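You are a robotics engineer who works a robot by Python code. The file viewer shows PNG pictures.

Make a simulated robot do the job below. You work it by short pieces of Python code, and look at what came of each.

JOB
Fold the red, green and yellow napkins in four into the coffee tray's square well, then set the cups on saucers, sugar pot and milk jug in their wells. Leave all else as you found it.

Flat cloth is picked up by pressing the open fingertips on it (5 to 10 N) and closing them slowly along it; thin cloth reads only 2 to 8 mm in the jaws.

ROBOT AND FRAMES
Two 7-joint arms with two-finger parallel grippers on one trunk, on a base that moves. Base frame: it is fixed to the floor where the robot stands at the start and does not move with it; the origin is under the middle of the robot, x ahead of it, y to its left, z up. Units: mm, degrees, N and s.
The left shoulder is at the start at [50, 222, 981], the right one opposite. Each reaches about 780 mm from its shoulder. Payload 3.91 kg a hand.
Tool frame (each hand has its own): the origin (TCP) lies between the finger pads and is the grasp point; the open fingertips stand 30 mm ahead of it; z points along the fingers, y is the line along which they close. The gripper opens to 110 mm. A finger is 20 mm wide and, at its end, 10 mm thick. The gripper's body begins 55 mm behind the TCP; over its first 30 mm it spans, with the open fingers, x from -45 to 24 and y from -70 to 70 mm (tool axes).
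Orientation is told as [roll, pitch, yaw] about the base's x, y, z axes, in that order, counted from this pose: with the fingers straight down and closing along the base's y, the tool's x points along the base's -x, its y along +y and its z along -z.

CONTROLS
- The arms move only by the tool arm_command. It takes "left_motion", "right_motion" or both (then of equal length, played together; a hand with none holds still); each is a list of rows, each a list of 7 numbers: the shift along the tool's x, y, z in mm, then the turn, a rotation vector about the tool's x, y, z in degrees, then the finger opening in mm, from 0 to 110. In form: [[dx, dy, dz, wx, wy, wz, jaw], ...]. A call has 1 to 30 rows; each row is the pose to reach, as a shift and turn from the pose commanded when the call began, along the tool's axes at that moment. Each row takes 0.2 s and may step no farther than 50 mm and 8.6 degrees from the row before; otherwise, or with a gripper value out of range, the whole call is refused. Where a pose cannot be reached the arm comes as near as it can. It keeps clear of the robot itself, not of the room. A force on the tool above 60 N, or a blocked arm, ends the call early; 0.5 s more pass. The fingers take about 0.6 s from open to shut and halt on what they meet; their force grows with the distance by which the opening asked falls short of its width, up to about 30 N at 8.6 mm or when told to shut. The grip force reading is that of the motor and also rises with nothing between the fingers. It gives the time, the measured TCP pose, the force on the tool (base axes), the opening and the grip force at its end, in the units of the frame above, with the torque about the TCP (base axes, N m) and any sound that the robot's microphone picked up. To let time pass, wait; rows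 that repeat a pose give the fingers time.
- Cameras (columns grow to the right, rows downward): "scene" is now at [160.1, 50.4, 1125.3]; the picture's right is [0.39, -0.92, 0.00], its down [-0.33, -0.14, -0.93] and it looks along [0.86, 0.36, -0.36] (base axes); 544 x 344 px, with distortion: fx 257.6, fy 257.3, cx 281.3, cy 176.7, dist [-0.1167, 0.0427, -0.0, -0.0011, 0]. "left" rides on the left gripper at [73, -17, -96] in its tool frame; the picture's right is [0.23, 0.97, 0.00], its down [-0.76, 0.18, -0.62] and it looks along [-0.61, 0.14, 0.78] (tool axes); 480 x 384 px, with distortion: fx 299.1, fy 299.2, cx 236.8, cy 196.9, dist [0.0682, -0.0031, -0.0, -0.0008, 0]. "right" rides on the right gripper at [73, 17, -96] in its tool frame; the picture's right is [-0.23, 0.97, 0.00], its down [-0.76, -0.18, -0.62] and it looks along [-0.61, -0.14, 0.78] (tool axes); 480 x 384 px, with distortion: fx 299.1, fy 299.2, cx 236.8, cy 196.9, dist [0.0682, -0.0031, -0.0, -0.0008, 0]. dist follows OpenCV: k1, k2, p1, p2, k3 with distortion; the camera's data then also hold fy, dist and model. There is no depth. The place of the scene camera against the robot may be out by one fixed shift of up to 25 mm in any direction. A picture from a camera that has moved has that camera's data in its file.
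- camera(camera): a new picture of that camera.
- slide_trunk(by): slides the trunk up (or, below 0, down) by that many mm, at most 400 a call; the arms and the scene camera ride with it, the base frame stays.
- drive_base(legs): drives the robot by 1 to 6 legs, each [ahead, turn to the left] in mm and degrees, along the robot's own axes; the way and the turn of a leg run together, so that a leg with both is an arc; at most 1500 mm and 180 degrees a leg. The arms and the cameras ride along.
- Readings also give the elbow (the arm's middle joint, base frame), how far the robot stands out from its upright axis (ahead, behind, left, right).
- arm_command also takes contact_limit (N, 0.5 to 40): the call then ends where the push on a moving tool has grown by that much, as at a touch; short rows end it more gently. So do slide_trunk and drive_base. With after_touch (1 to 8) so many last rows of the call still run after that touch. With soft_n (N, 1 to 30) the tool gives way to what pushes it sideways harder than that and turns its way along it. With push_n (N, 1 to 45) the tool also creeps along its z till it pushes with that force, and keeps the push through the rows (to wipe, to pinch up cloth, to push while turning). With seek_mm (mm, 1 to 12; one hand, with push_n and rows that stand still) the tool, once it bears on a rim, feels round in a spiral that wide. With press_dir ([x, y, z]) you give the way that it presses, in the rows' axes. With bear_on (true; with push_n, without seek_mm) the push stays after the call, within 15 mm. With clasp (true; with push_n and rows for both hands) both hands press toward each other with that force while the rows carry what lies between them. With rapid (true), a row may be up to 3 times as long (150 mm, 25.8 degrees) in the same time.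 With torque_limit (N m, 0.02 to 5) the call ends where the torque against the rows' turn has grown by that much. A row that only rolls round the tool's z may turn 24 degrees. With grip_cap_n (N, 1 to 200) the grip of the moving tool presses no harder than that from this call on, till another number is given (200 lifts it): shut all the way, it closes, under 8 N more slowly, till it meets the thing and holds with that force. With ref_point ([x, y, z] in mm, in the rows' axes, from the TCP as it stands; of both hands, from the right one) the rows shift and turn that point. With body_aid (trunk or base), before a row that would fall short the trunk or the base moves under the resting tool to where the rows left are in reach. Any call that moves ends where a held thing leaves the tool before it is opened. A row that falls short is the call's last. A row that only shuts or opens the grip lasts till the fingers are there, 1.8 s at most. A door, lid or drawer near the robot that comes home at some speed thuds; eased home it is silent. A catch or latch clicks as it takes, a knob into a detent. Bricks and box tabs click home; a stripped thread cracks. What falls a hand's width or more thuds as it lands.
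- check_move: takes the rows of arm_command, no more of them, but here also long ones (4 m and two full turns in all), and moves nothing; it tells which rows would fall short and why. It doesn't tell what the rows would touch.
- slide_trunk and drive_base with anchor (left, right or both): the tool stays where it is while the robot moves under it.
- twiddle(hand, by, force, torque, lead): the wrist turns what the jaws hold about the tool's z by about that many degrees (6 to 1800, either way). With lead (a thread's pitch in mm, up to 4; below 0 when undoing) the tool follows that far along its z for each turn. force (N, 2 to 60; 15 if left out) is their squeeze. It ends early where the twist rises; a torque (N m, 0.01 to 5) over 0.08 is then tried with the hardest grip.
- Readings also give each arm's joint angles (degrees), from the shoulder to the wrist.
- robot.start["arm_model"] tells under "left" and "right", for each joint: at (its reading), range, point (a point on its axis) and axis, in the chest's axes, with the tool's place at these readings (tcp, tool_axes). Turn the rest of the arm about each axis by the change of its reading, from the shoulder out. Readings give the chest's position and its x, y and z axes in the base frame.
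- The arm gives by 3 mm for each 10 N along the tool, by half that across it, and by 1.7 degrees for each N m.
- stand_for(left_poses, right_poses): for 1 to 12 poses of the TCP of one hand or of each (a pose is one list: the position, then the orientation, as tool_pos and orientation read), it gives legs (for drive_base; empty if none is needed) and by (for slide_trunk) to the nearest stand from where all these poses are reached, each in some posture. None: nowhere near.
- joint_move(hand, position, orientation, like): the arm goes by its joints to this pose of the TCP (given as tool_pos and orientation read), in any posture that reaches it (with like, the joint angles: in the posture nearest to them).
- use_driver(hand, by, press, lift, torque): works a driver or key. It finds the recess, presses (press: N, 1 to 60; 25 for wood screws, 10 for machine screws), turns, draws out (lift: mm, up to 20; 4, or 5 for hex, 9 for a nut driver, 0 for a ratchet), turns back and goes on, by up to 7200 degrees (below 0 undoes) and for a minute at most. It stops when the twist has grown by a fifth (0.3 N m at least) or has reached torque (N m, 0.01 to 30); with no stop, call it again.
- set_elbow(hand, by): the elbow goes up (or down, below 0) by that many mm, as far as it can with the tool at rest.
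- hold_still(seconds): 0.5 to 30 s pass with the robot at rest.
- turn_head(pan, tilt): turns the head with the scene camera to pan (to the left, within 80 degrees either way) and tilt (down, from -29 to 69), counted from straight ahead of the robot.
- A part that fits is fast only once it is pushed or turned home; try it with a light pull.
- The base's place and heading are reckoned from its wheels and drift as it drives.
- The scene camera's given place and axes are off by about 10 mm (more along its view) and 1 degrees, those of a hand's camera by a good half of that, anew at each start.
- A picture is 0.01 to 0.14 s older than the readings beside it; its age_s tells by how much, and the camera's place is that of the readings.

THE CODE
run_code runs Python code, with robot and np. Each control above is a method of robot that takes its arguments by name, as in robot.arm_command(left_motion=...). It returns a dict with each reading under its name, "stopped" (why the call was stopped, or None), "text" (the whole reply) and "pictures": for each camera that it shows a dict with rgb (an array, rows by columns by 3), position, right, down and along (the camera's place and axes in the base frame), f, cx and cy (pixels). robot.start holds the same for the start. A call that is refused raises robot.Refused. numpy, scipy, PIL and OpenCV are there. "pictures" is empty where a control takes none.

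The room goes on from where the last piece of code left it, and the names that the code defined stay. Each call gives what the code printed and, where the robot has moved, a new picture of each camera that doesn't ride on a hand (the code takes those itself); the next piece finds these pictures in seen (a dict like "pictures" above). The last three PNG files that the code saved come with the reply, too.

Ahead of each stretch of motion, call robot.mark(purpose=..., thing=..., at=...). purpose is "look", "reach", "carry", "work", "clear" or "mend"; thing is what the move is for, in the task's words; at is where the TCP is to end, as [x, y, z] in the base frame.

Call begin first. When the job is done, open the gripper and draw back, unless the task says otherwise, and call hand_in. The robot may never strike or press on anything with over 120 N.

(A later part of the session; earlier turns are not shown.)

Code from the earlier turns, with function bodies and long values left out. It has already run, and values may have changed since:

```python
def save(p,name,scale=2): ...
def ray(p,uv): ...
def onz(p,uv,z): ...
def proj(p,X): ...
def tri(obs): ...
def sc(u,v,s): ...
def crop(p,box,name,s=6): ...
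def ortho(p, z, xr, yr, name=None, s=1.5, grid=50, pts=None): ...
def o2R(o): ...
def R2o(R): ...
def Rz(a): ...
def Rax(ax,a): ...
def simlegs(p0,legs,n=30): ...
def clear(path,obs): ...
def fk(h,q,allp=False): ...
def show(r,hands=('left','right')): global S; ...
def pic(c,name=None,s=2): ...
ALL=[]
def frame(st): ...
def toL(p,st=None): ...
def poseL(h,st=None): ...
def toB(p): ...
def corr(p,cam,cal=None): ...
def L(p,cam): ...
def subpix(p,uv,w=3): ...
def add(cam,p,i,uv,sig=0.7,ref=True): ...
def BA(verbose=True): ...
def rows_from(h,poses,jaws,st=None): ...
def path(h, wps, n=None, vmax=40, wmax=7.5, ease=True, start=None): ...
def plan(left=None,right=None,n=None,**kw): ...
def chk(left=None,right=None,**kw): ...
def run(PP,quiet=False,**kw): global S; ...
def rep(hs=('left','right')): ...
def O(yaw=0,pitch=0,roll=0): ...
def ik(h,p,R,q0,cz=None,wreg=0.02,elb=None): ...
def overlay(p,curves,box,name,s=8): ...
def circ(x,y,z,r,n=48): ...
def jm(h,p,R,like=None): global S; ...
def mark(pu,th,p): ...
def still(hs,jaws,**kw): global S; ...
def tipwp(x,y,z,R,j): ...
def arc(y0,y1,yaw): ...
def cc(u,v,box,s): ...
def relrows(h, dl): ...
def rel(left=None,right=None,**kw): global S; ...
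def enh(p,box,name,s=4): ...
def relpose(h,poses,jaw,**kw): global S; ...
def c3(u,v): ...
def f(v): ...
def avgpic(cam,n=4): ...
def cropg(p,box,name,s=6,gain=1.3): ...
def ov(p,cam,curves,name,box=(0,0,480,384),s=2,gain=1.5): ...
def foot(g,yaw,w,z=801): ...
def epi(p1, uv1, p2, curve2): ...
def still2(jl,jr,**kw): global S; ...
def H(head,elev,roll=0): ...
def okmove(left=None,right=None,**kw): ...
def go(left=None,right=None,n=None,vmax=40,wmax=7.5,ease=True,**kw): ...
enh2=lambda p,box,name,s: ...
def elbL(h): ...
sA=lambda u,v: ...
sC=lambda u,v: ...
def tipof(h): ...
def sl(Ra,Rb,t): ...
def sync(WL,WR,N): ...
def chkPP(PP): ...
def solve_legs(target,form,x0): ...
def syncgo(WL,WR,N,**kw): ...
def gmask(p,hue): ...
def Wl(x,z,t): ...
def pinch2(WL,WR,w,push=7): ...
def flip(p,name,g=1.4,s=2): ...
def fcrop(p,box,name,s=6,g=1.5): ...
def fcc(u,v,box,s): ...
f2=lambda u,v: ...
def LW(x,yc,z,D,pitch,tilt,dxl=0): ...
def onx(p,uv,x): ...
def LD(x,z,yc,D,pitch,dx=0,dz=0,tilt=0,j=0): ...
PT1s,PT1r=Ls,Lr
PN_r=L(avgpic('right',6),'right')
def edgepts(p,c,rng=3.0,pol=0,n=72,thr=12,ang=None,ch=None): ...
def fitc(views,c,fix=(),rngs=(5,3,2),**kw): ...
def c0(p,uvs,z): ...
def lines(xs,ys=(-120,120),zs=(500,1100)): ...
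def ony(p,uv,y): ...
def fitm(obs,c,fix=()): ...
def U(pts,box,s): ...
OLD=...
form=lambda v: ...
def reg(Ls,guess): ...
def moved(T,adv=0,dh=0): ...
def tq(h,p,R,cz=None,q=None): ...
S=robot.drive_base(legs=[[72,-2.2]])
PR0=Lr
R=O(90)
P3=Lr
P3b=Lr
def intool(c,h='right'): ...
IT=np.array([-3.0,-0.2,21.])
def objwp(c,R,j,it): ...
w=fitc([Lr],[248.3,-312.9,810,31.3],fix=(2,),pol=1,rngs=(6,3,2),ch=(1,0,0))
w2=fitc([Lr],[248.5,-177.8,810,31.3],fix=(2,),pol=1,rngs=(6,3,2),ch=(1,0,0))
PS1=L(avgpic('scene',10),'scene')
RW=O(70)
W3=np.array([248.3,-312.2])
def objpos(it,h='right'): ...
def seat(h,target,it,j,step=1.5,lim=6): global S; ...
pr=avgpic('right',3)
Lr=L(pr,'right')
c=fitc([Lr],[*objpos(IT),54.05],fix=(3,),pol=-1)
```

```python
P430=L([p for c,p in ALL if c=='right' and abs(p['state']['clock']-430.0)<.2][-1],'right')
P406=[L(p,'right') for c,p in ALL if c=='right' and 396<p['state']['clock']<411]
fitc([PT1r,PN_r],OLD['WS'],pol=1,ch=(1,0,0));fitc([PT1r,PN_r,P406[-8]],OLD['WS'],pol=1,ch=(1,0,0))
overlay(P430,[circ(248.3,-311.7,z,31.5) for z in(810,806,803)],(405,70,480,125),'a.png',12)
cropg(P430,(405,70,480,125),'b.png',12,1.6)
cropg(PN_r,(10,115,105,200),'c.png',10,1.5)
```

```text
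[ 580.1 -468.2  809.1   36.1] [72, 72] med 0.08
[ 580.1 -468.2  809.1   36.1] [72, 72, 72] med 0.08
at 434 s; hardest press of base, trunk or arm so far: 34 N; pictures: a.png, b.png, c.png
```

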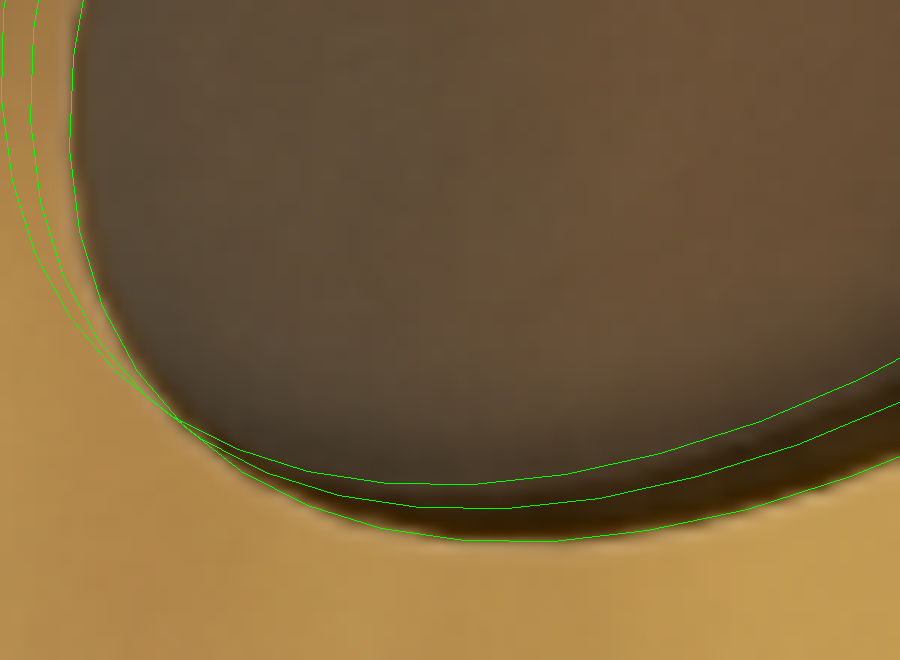

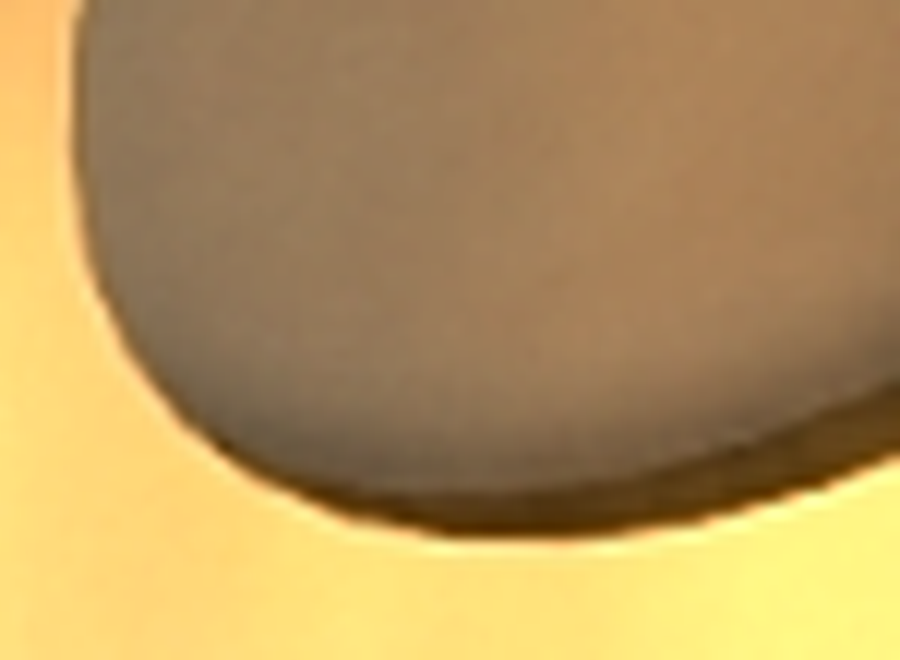

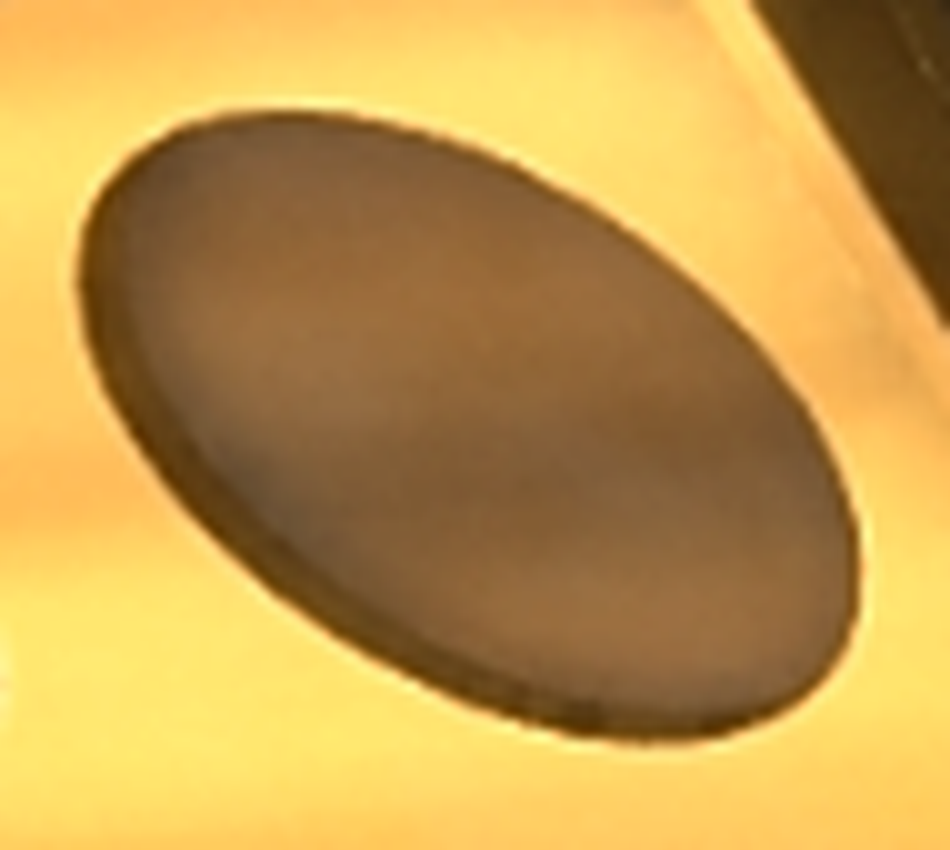

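```python
still(['right'],[99]*4,push_n=4);print(objpos(IT))
pr=avgpic('right',3);Lr=L(pr,'right')
c=fitc([Lr],[*objpos(IT),54.05],fix=(3,),pol=-1);print('in tool',intool(c))
```

```text
t 435.2 stopped: None chestz 1158.7 ["right joints allow a turn about the tool's z of: [180.0, -150.0]", 'hardest press of base, trunk or arm so far: 34 N', 'stops so far: 1']
  right [ 247.7 -315.   845. ] [ 0.   0.2 69.8] F [-2.  -0.   2.6] w 107.2 g 25.3 q [ 52  88 -84 137  65 -70 -16]
[ 248.9 -312.3  824. ]
[ 248.9 -312.5  824.    54. ] [70] med 0.19
in tool [-2.9 -0.3 21. ]
at 435 s; hardest press of base, trunk or arm so far: 34 N; pictures: scene
```

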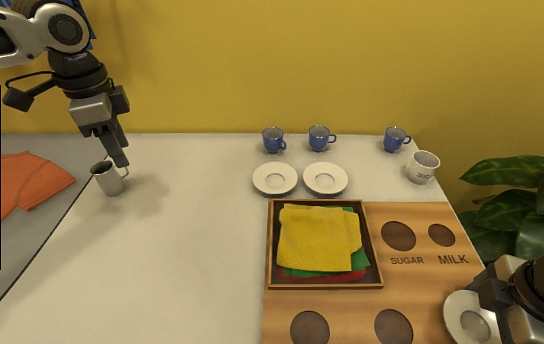

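```python
mark('clear','saucer',(248,-315,870))
p,R_=poseL('right')
still(['right'],[110,110])
go(right=[(p+[0,0,22],R_,110)],n=4,quiet=True)
pr=avgpic('right',3);Lr=L(pr,'right');save(pr,'a.png',2)
SA3=fitc([Lr],[248.8,-312.4,824,54.05],fix=(3,),pol=-1)
```

```text
t 435.8 stopped: None chestz 1158.7 ["right joints allow a turn about the tool's z of: [180.0, -150.0]", 'hardest press of base, trunk or arm so far: 34 N', 'stops so far: 1']
  right [ 247.7 -315.8  843.1] [ 0.1 -0.1 69.9] F [-1.7  0.1 -0.1] w 110.0 g 0.1 q [ 51  88 -84 137  65 -69 -17]
[ 248.7 -312.3  824.1   54. ] [72] med 0.12
at 437 s; hardest press of base, trunk or arm so far: 34 N; pictures: scene, a.png
```

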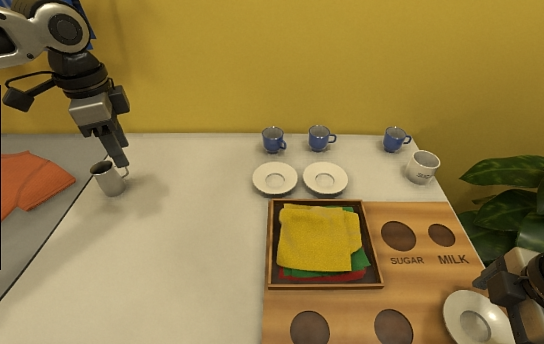

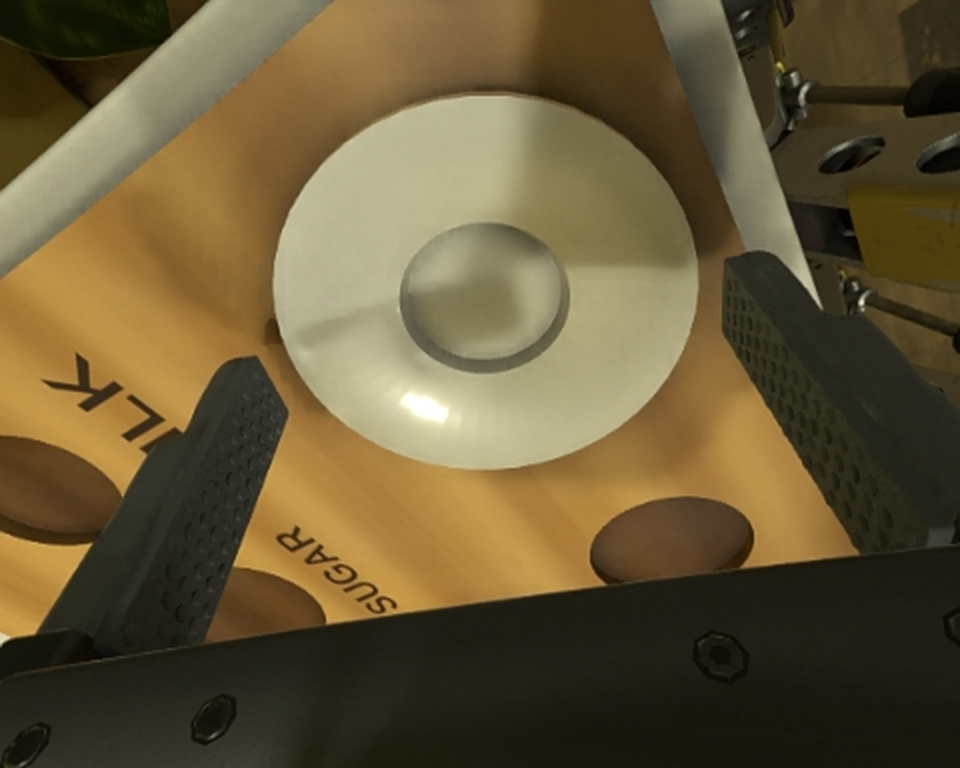

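```python
w2=fitc([Lr],[248.5,-177.8,810,31.4],fix=(2,),pol=1,ch=(1,0,0));fitc([Lr],w2,fix=(3,),pol=1,ch=(1,0,0))
R=O(90)
mark('reach','saucer',(583,-103,839))
go(right=[tipwp(330,-270,868,O(76),110),tipwp(520,-160,868,O(88),110),tipwp(583,-127,832,R,110)],vmax=40)
pr=avgpic('right',4);Lr=L(pr,'right');save(pr,'r.png',2)
c=fitc([Lr],[583,-102,818,54.0],fix=(2,),pol=-1);print(tipof('right'))
```

```text
[ 248.6 -176.6  810.    31.3] [51] med 0.1
[ 248.6 -176.6  810.    31.3] [51] med 0.1
t 439.8 stopped: None chestz 1158.2 ["right joints allow a turn about the tool's z of: [230.0, -110.0]", 'hardest press of base, trunk or arm so far: 34 N', 'stops so far: 1']
  right [ 583.8 -127.7  861.9] [ 0.3  0.  90. ] F [-0.1 -0.8 -0.9] w 110.0 g 0.0 q [ 74  13 -77  47  72 -86 -57]
[ 583.6 -102.   818.    54.2] [65] med 0.24
[ 583.6 -127.7  831.9]
at 440 s; hardest press of base, trunk or arm so far: 34 N; pictures: scene, r.png
```

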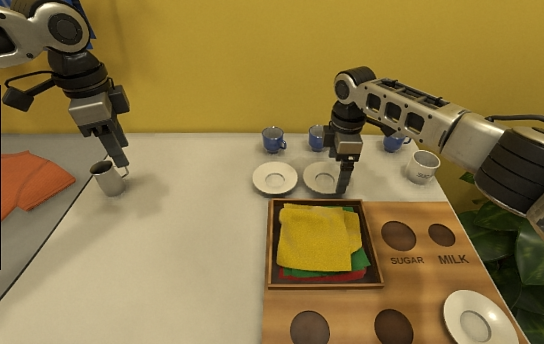

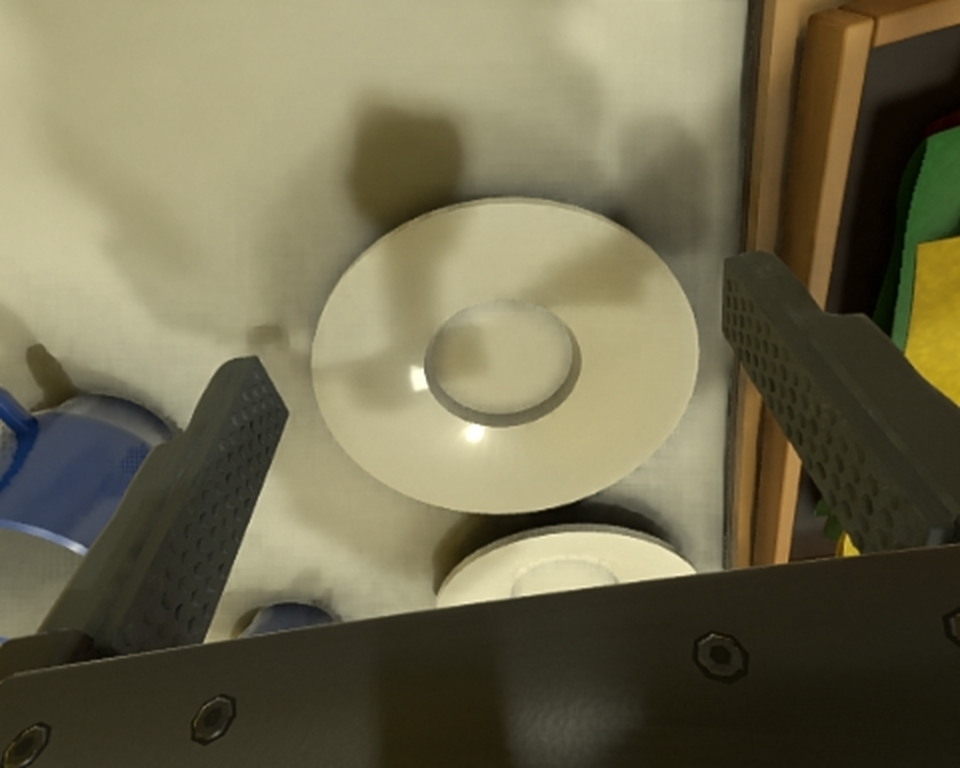

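```python
def slidein(c,R,tz=809):
    go(right=[tipwp(c[0]-.3,c[1]-24,tz+4,R,110),tipwp(c[0]-.3,c[1]-17,tz,R,110),tipwp(c[0]-.3,c[1]-.5,tz,R,110)],n=7)
    pr=avgpic('right',3);Lr=L(pr,'right');save(pr,'r.png',2)
    c=fitc([Lr],c,fix=(2,),pol=-1,rngs=(8,4,2));print(tipof('right'),intool(c));return c
c=slidein(c,R)
```

```text
t 441.5 stopped: None chestz 1158.2 ["right joints allow a turn about the tool's z of: [230.0, -110.0]", 'hardest press of base, trunk or arm so far: 34 N', 'stops so far: 1']
  right [ 582.9 -102.1  839. ] [-0.3  0.  90. ] F [-1.   0.3  0.5] w 110.0 g 0.0 q [ 72   8 -77  42  70 -83 -56]
[ 583.8 -102.1  818.    54.2] [70] med 0.25
[ 583.1 -102.1  809. ] [-0.  -0.8 21. ]
at 442 s; hardest press of base, trunk or arm so far: 34 N; pictures: scene, r.png
```

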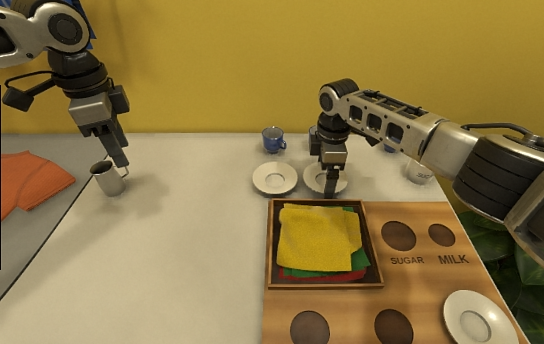

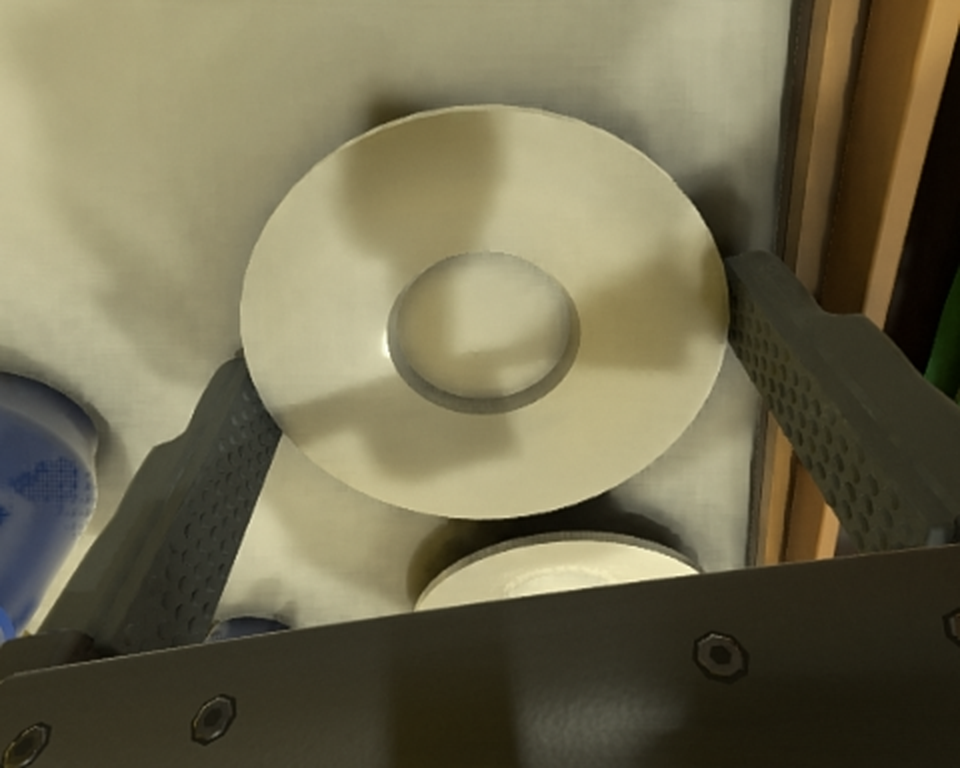

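```python
still(['right'],[99,99])
pr=avgpic('right',2);Lr=L(pr,'right');c=fitc([Lr],c,fix=(2,),pol=-1);IT=intool(c)+[0,.3,0];print(IT)
W2=np.array([248.5,-177.0]);RW=O(45)
mark('carry','saucer',(*W2,845))
go(right=[objwp([581,-105,845],R,99,IT),objwp([545,-135,872],O(85),99,IT),objwp([410,-205,870],O(66),99,IT),objwp([280,-190,851],O(48),99,IT),objwp([*W2,834],RW,99,IT)],vmax=30)
pr=avgpic('right',2);Lr=L(pr,'right');c=fitc([Lr],[*objpos(IT),54.05],fix=(3,),pol=-1);print('in tool',intool(c))
seat('right',[*W2,822.5],IT,99,step=1.5,lim=7)
save(avgpic('right',1),'r.png',2)
```

```text
t 442.3 stopped: None chestz 1158.2 ["right joints allow a turn about the tool's z of: [230.0, -110.0]", 'hardest press of base, trunk or arm so far: 34 N', 'stops so far: 1']
  right [ 583.1 -102.2  839. ] [-0.3  0.  90. ] F [-0.9 -0.1  0.4] w 107.2 g 24.4 q [ 72   8 -77  42  70 -83 -56]
[ 583.6 -101.8  818.    54.2] [70] med 0.24
[-0.4 -0.1 21. ]
t 446.0 stopped: None chestz 1158.8 ["right joints allow a turn about the tool's z of: [150.0, -220.0]", 'hardest press of base, trunk or arm so far: 34 N', 'stops so far: 1']
  right [ 248.4 -177.1  855.8] [ 0.1  0.1 45.1] F [-1.8  1.2  0.5] w 107.2 g 24.9 q [ 52  57 -81 141  59 -91  37]
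[ 248.4 -177.2  834.8   54. ] [70] med 0.25
in tool [ 0. -0. 21.]
t 448.0 stopped: None chestz 1158.9 ["right joints allow a turn about the tool's z of: [150.0, -220.0]", 'hardest press of base, trunk or arm so far: 34 N', 'stops so far: 1']
  right [ 248.5 -177.3  845.1] [-0.1  0.  45.1] F [-0.2 -0.9  5.2] w 107.2 g 25.0 q [ 50  57 -82 140  57 -90  37]
obj [ 248.9 -177.1  824.1]
at 448 s; hardest press of base, trunk or arm so far: 34 N; pictures: scene, r.png
```

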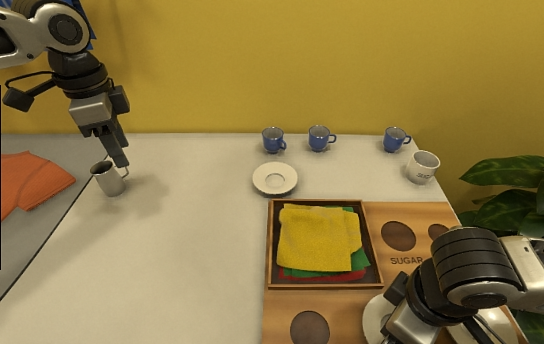

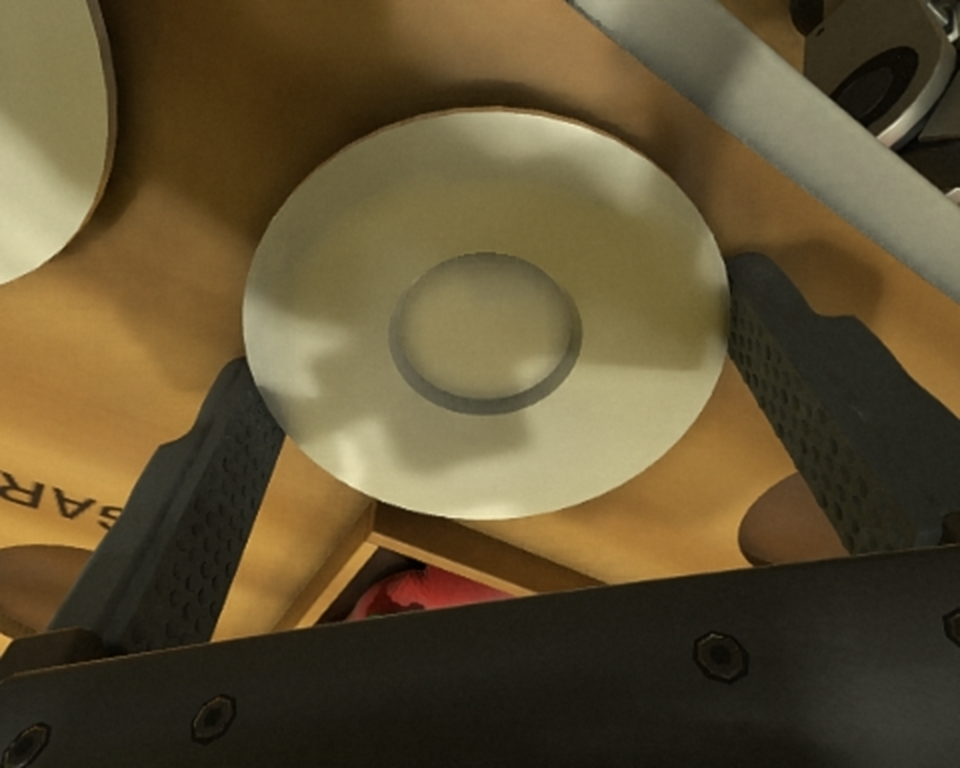

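```python
mark('clear','saucer',(248,-177,868))
p,R_=poseL('right')
still(['right'],[110,110])
go(right=[(p+[0,0,22],R_,110)],n=4,quiet=True)
pr=avgpic('right',3);Lr=L(pr,'right')
SA2=fitc([Lr],[248.8,-177.1,824,54.05],fix=(3,),pol=-1)
for rl in(5,10,14,18):
    R=O(90,0,rl);print(rl,tq('right',tipwp(582.3,19.4,809,R,0)[0],R,q=[75,5,-80,40,75,-85,-55]))
    chk(right=[tipwp(330,-140,866,O(58,0,2),110),tipwp(520,-40,868,O(86,0,rl*.8),110),tipwp(582,-6,832,R,110),tipwp(582.3,19.4,809,R,110)])
```

```text
t 449.0 stopped: None chestz 1158.8 ["right joints allow a turn about the tool's z of: [150.0, -220.0]", 'hardest press of base, trunk or arm so far: 34 N', 'stops so far: 1']
  right [ 248.  -177.2  845.1] [-0.2  0.  45.1] F [ 0.9 -0.3 -0.7] w 110.0 g 0.0 q [ 50  56 -82 140  57 -90  37]
[ 248.5 -177.   824.    54. ] [70] med 0.15
5 [75, -17, -81, 10, 78, -75, -63] e=3.2 elb=[320, -114, -67]
13 right hand would fall short: row 13 (row 13: the arm is stretched; short by 7.0 mm and 0.0 degrees; the last pose is in reach with the trunk moved by -50.0 mm; with body_aid the robot looks for a place from which the rows are in reach)
10 [74, -12, -79, 18, 80, -75, -62] e=0.2 elb=[327, -142, -75]
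13 every row is in reach
14 [73, -7, -77, 24, 81, -74, -61] e=0.1 elb=[331, -165, -83]
13 every row is in reach
18 [71, -4, -74, 29, 82, -72, -62] e=0.0 elb=[332, -183, -90]
13 every row is in reach
at 450 s; hardest press of base, trunk or arm so far: 34 N; pictures: scene
```

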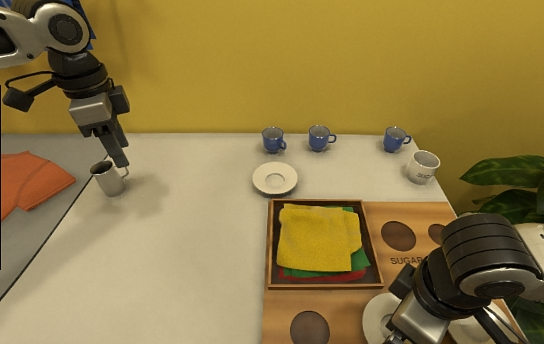

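```python
R=O(90,0,16)
mark('reach','saucer',(582,10,838))
go(right=[tipwp(330,-140,866,O(58,0,2),110),tipwp(520,-40,868,O(86,0,13),110),tipwp(582,-5,832,R,110)],vmax=40)
pr=avgpic('right',4);Lr=L(pr,'right');save(pr,'r.png',2);PR1=Lr
c=fitc([Lr],[582.3,19.4,818,54.0],fix=(2,),pol=-1);print(tipof('right'))
```

```text
t 453.2 stopped: None chestz 1158.7 ["right joints allow a turn about the tool's z of: [230.0, -110.0]", 'hardest press of base, trunk or arm so far: 34 N', 'stops so far: 1']
  right [582.2 -13.5 862.1] [ -0.1 -15.8  90. ] F [ 1.1 -2.1 -1.7] w 110.0 g 0.0 q [ 72   2 -72  38  78 -78 -57]
[582.   20.9 818.   54.3] [54] med 0.12
[582.3  -5.3 833.2]
at 453 s; hardest press of base, trunk or arm so far: 34 N; pictures: scene, r.png
```

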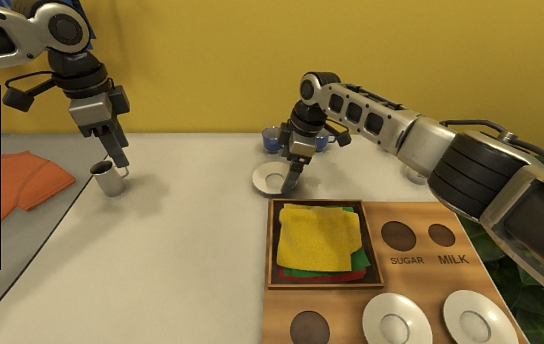

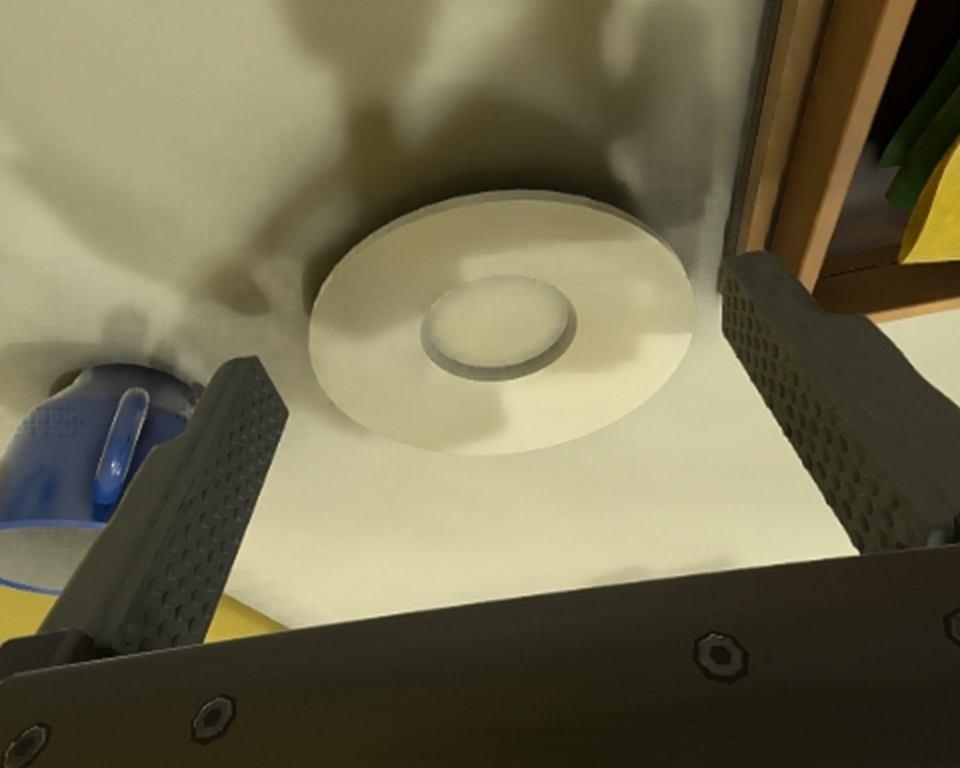

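```python
go(right=[tipwp(c[0]-.3,c[1]-22,813,R,110),tipwp(c[0]-.3,c[1]-15,809.5,R,110),tipwp(c[0]-.3,c[1]+1.5,809.5,R,110)],n=7)
pr=avgpic('right',3);Lr=L(pr,'right');save(pr,'r.png',2)
c=fitc([Lr],c,fix=(2,),pol=-1,rngs=(8,4,2));print(tipof('right'),intool(c))
```

```text
t 454.8 stopped: None chestz 1158.7 ["right joints allow a turn about the tool's z of: [230.0, -110.0]", 'hardest press of base, trunk or arm so far: 34 N', 'stops so far: 1']
  right [580.7  13.5 837.5] [ -0.2 -16.2  90. ] F [ 1.4 -1.1 -1.2] w 110.0 g 0.1 q [ 71  -5 -71  28  77 -74 -61]
[581.1  19.7 818.   55.1] [34] med 0.42
[580.8  21.9 808.7] [-0.5 -0.4 20.5]
at 455 s; hardest press of base, trunk or arm so far: 34 N; pictures: scene, r.png
```

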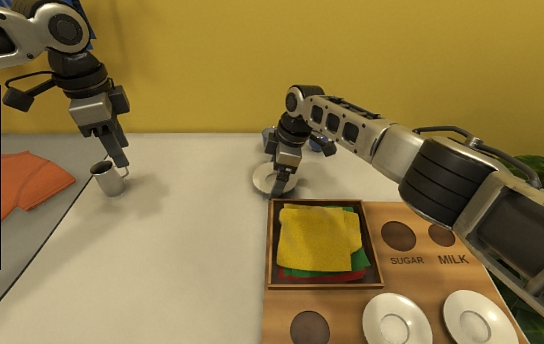

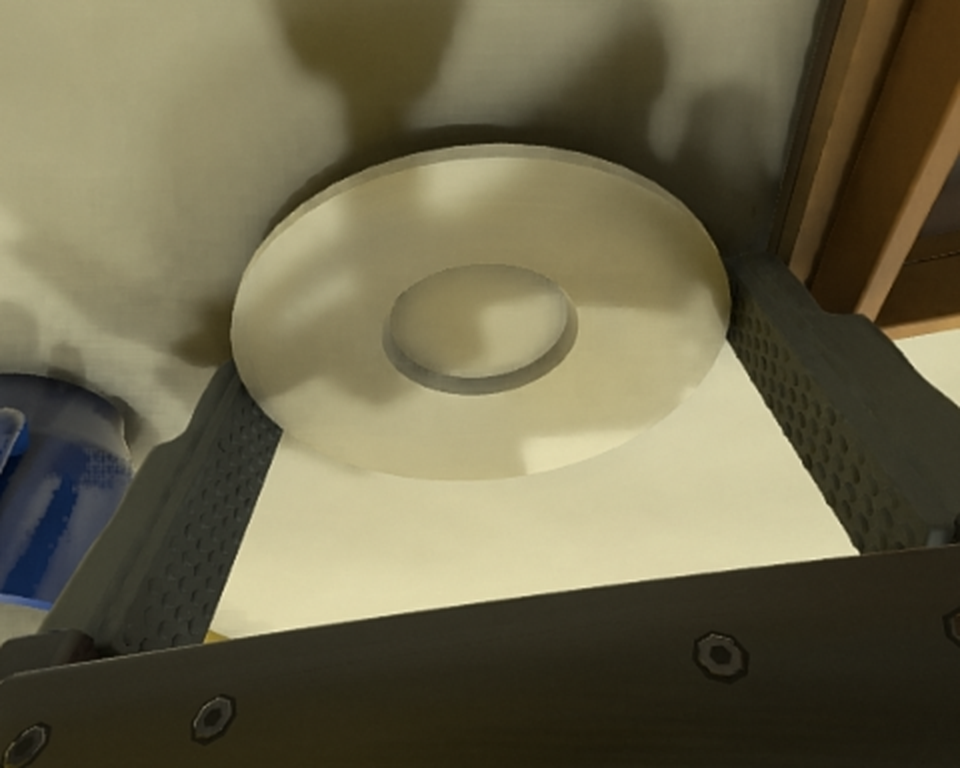

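```python
still(['right'],[99,99])
pr=avgpic('right',5);Lr=L(pr,'right')
u2=lambda P:[sc(u,v,2) for u,v in P]
REC=fitm([(P3,u2([(425,362),(503,298),(581,358),(505,424),(450,406),(560,402)])),(P3b,u2([(418,408),(505,341),(593,402),(508,475)]))],[580.6,-236.7,810,22])
rc=fitm([(Lr,u2([(383,338),(480,264),(578,322),(485,394),(420,382)]))],[581,20,REC[2],22],fix=(2,))
c=fitm([(Lr,u2([(231,335),(300,205),(490,157),(660,203),(731,300),(690,400),(450,480),(330,456)]))],[581,20,818,54],fix=(2,))
overlay(Lr,[circ(*c),circ(*rc)],(100,50,380,260),'a.png',3)
```

```text
t 455.6 stopped: None chestz 1158.7 ["right joints allow a turn about the tool's z of: [230.0, -110.0]", 'hardest press of base, trunk or arm so far: 34 N', 'stops so far: 1']
  right [580.9  13.5 837.7] [ -0.2 -16.2  90. ] F [ 1.7 -1.4 -0.9] w 107.2 g 24.9 q [ 71  -5 -71  28  77 -74 -61]
[ 580.1 -238.   809.7   22.9] rms 0.37
[581.7  18.9 809.7  22.9] rms 0.37
[582.2  21.  818.   54.6] rms 1.69
at 456 s; hardest press of base, trunk or arm so far: 34 N; pictures: scene, a.png
```

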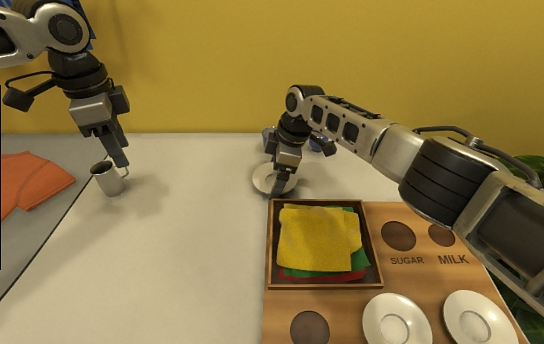

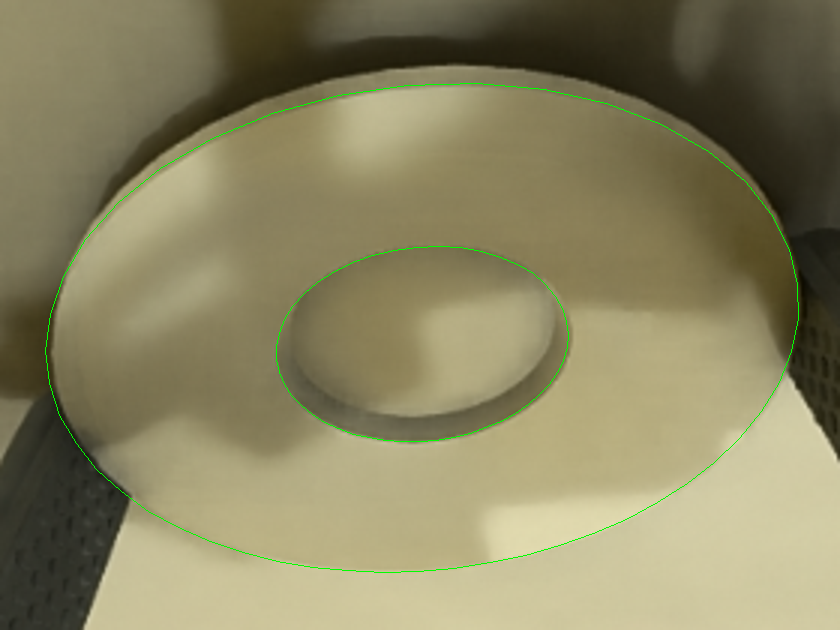

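```python
IT=intool([581.0,20.8,818]);print(IT)
W1=np.array([248.6,-41.7]);RW=Rz(-45)@R
mark('carry','saucer',(*W1,845))
go(right=[objwp([579,18,846],R,99,IT),objwp([540,5,875],Rz(-5)@R,99,IT),objwp([400,-25,877],Rz(-25)@R,99,IT),objwp([280,-40,866],Rz(-42)@R,99,IT),objwp([*W1,836],RW,99,IT)],vmax=30)
pr=avgpic('right',2);Lr=L(pr,'right');save(pr,'a.png',2);print(objpos(IT))
seat('right',[*W1,822.5],IT,99,step=1.5,lim=7)
save(avgpic('right',1),'r.png',2);print(tipof('right'))
```

```text
[-1.5 -0.1 21. ]
t 459.0 stopped: None chestz 1158.7 ["right joints allow a turn about the tool's z of: [160.0, -300.0]", 'hardest press of base, trunk or arm so far: 34 N', 'stops so far: 1']
  right [243.  -46.8 856.5] [  0.1 -16.   45.1] F [ 1.  -2.1 -0.4] w 107.2 g 25.1 q [ 48  32 -86 140  39 -94  54]
[248.2 -41.7 836.7]
t 461.3 stopped: None chestz 1158.7 ["right joints allow a turn about the tool's z of: [160.0, -290.0]", 'hardest press of base, trunk or arm so far: 34 N', 'stops so far: 1']
  right [244.6 -46.8 843.8] [  0.  -16.1  45.2] F [-2.4 -0.9  0.7] w 107.2 g 25.2 q [ 47  33 -88 138  37 -92  53]
obj [249.8 -41.7 824. ]
[250.4 -40.9 815. ]
at 461 s; hardest press of base, trunk or arm so far: 34 N; pictures: scene, a.png, r.png
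```

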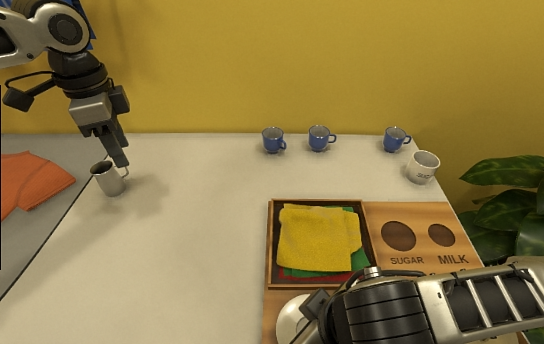

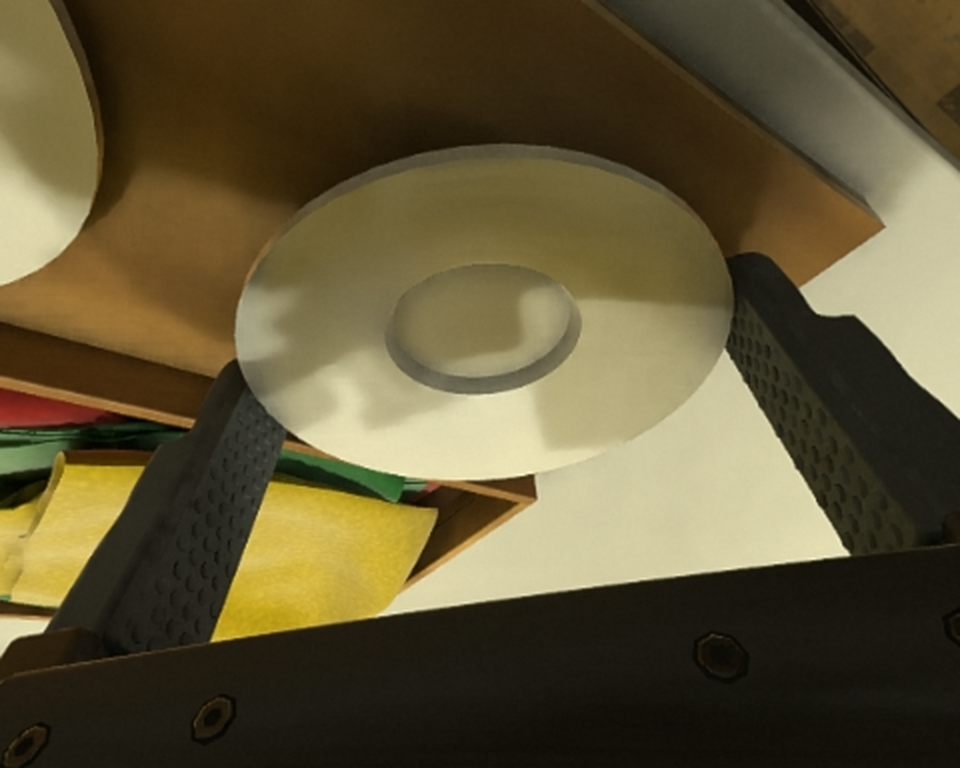

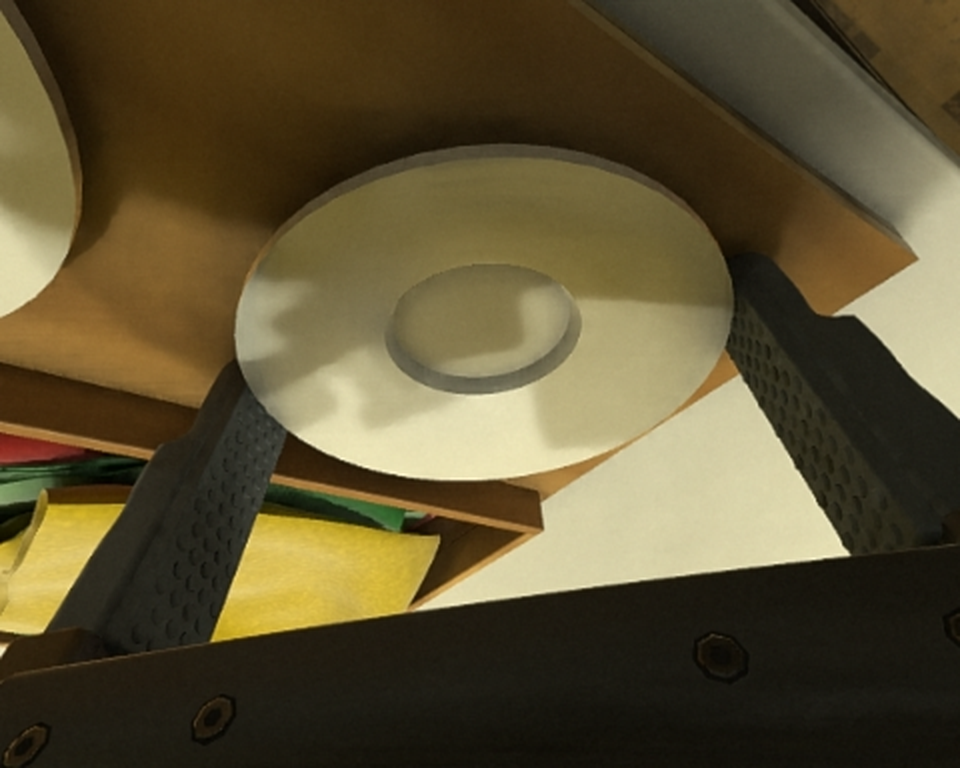

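```python
mark('clear','saucer',(244,-47,868))
p,R_=poseL('right')
still(['right'],[110,110])
go(right=[(p+[0,0,24],R_,110)],n=4,quiet=True)
pr=avgpic('right',4);Lr=L(pr,'right');save(pr,'r.png',2)
SA1=fitc([Lr],[249.5,-41.7,824,54.05],fix=(3,),pol=0,rngs=(2,1.5));
bK=(255,118,445,190);cropg(PS1,bK,'a.png',6,1.1)
cropg(PR0,(200,195,480,305),'b.png',4,1.1)
```

```text
t 461.9 stopped: None chestz 1158.7 ["right joints allow a turn about the tool's z of: [160.0, -290.0]", 'hardest press of base, trunk or arm so far: 34 N', 'stops so far: 1']
  right [244.4 -47.  843.5] [  0.  -16.2  45.3] F [-1.9 -0.8  3.5] w 109.8 g 0.1 q [ 47  33 -88 138  37 -92  53]
[249.5 -42.2 824.3  54. ] [70] med 0.13
at 463 s; hardest press of base, trunk or arm so far: 34 N; pictures: scene, r.png, a.png, b.png
```

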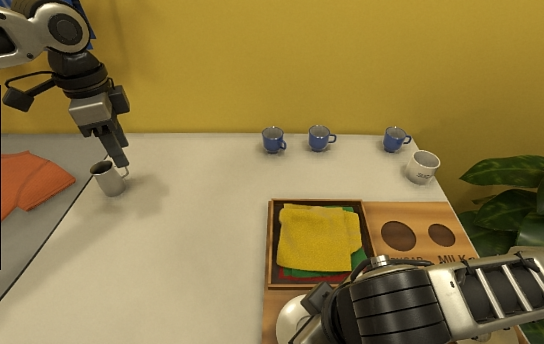

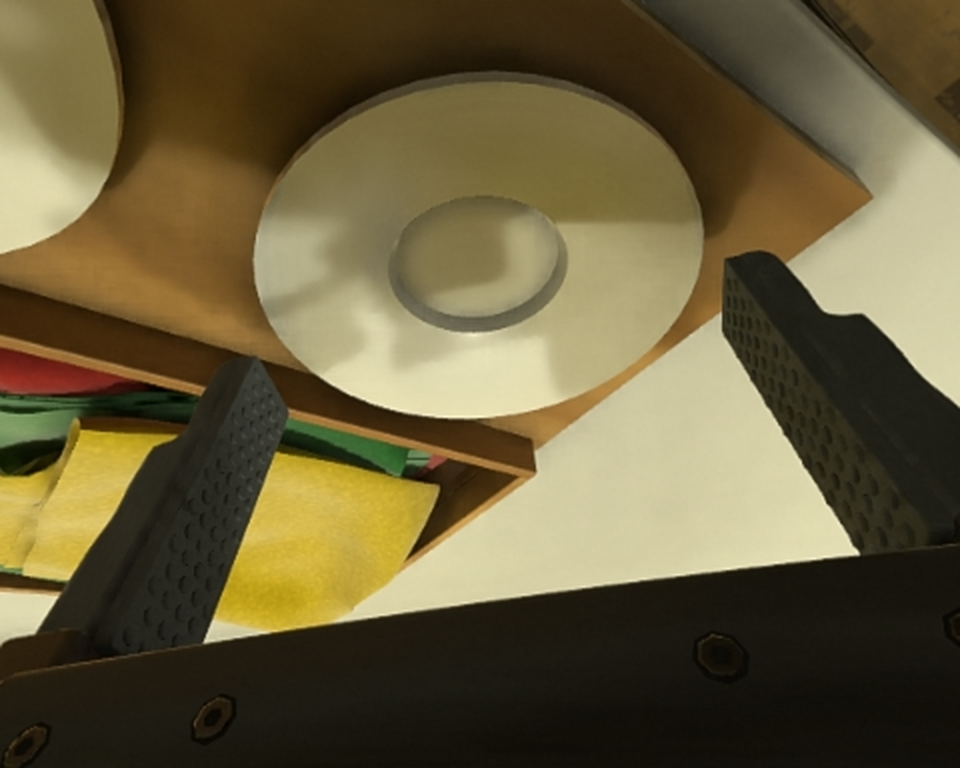

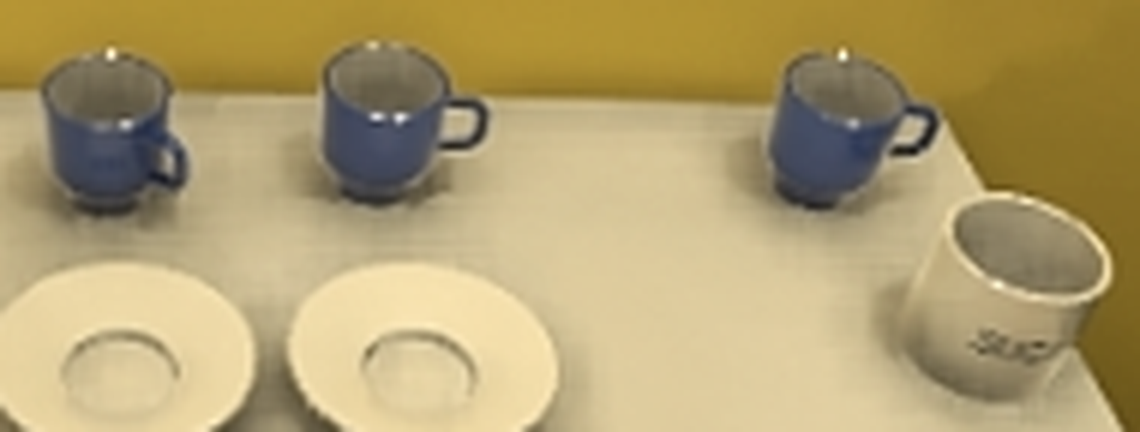

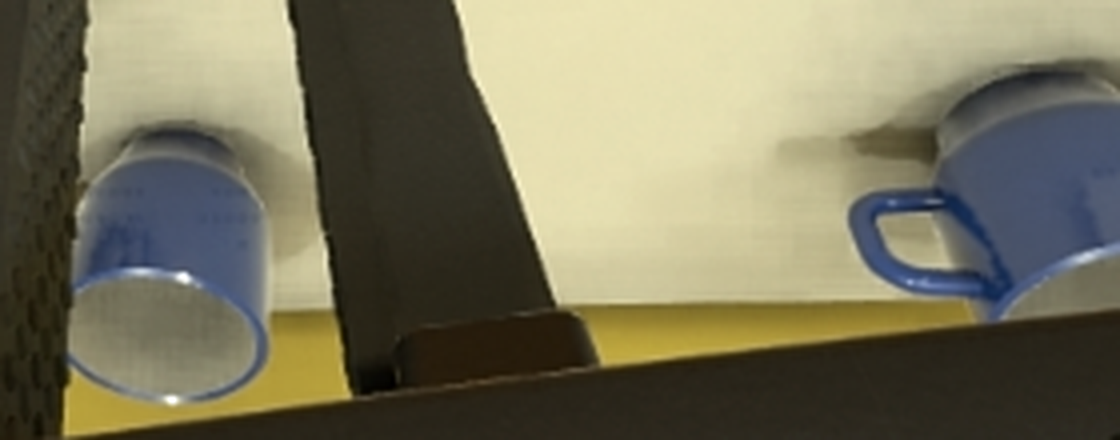

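```python
bR=(200,195,480,305)
C3=fitm([(PS1,U([(783,78),(810,53),(860,54),(907,97),(885,124),(835,124),(795,103)],bK,6)),(PR0,U([(72,290),(140,267),(215,284),(269,345),(240,392),(172,405),(100,385)],bR,4))],[718,-307,855,29])
C2=fitm([(PS1,U([(321,78),(345,48),(400,44),(451,85),(430,114),(385,121),(340,108)],bK,6))],[716,-95,C3[2],C3[3]],fix=(2,))
C1=fitm([(PS1,U([(42,92),(65,60),(110,52),(155,64),(173,95),(150,122),(100,128),(58,116)],bK,6))],[707,30,C3[2],C3[3]],fix=(2,))
print('h2',tri([(PS1,cc(489,106,bK,6)),(PR0,cc(872,272,bR,4))]),tri([(PS1,cc(484,143,bK,6)),(PR0,cc(853,203,bR,4))]))
print('h2 roots',tri([(PS1,cc(448,100,bK,6)),(PR0,cc(985,290,bR,4))]),tri([(PS1,cc(440,146,bK,6)),(PR0,cc(945,198,bR,4))]))
for nm,cu,uv in(('1',C1,(184,152)),('2',C2,(489,106)),('3',C3,(938,114))):
    X=onz(PS1,cc(*uv,bK,6),843);d=X[:2]-cu[:2];print(nm,X.round(),np.degrees(np.arctan2(d[1],d[0])).round(),np.hypot(*d).round(1))
SG=fitm([(PS1,U([(945,218),(975,195),(1040,198),(1100,240),(1113,272),(1075,304),(1010,293),(960,258)],bK,6)),(PR0,u2([(246,388),(275,349),(330,345),(370,367),(270,438),(325,463)]))],[607,-350,860,34])
bP=(0,170,125,305);cropg(PR1,bP,'a.png',7,1.3)
overlay(PR0,[circ(*C3),circ(*C3[:2],800,19),circ(*C3[:2],820,C3[3]),circ(*SG),circ(*SG[:2],800,SG[3])],(110,120,290,305),'b.png',5)
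```

```text
[ 732.8 -315.2  846.8   30.4] rms 0.61
[728.  -98.4 846.8  30.5] rms 0.22
[718.6  27.9 846.8  29.7] rms 0.22
h2 (array([ 716. , -144.8,  843. ]), [0.6, 0.6]) (array([ 711.3, -144.3,  826.1]), [1.1, 1.1])
h2 roots (array([ 715. , -125.3,  847.8]), [1.6, 1.6]) (array([ 713.5, -124.7,  822.9]), [1.6, 1.6])
1 [678.  -6. 843.] -140.0 52.7
2 [ 715. -145.  843.] -106.0 48.0
3 [ 717. -358.  843.] -111.0 45.4
[ 615.8 -358.2  850.7   35.3] rms 0.47
at 463 s; hardest press of base, trunk or arm so far: 34 N; pictures: a.png, b.png
```

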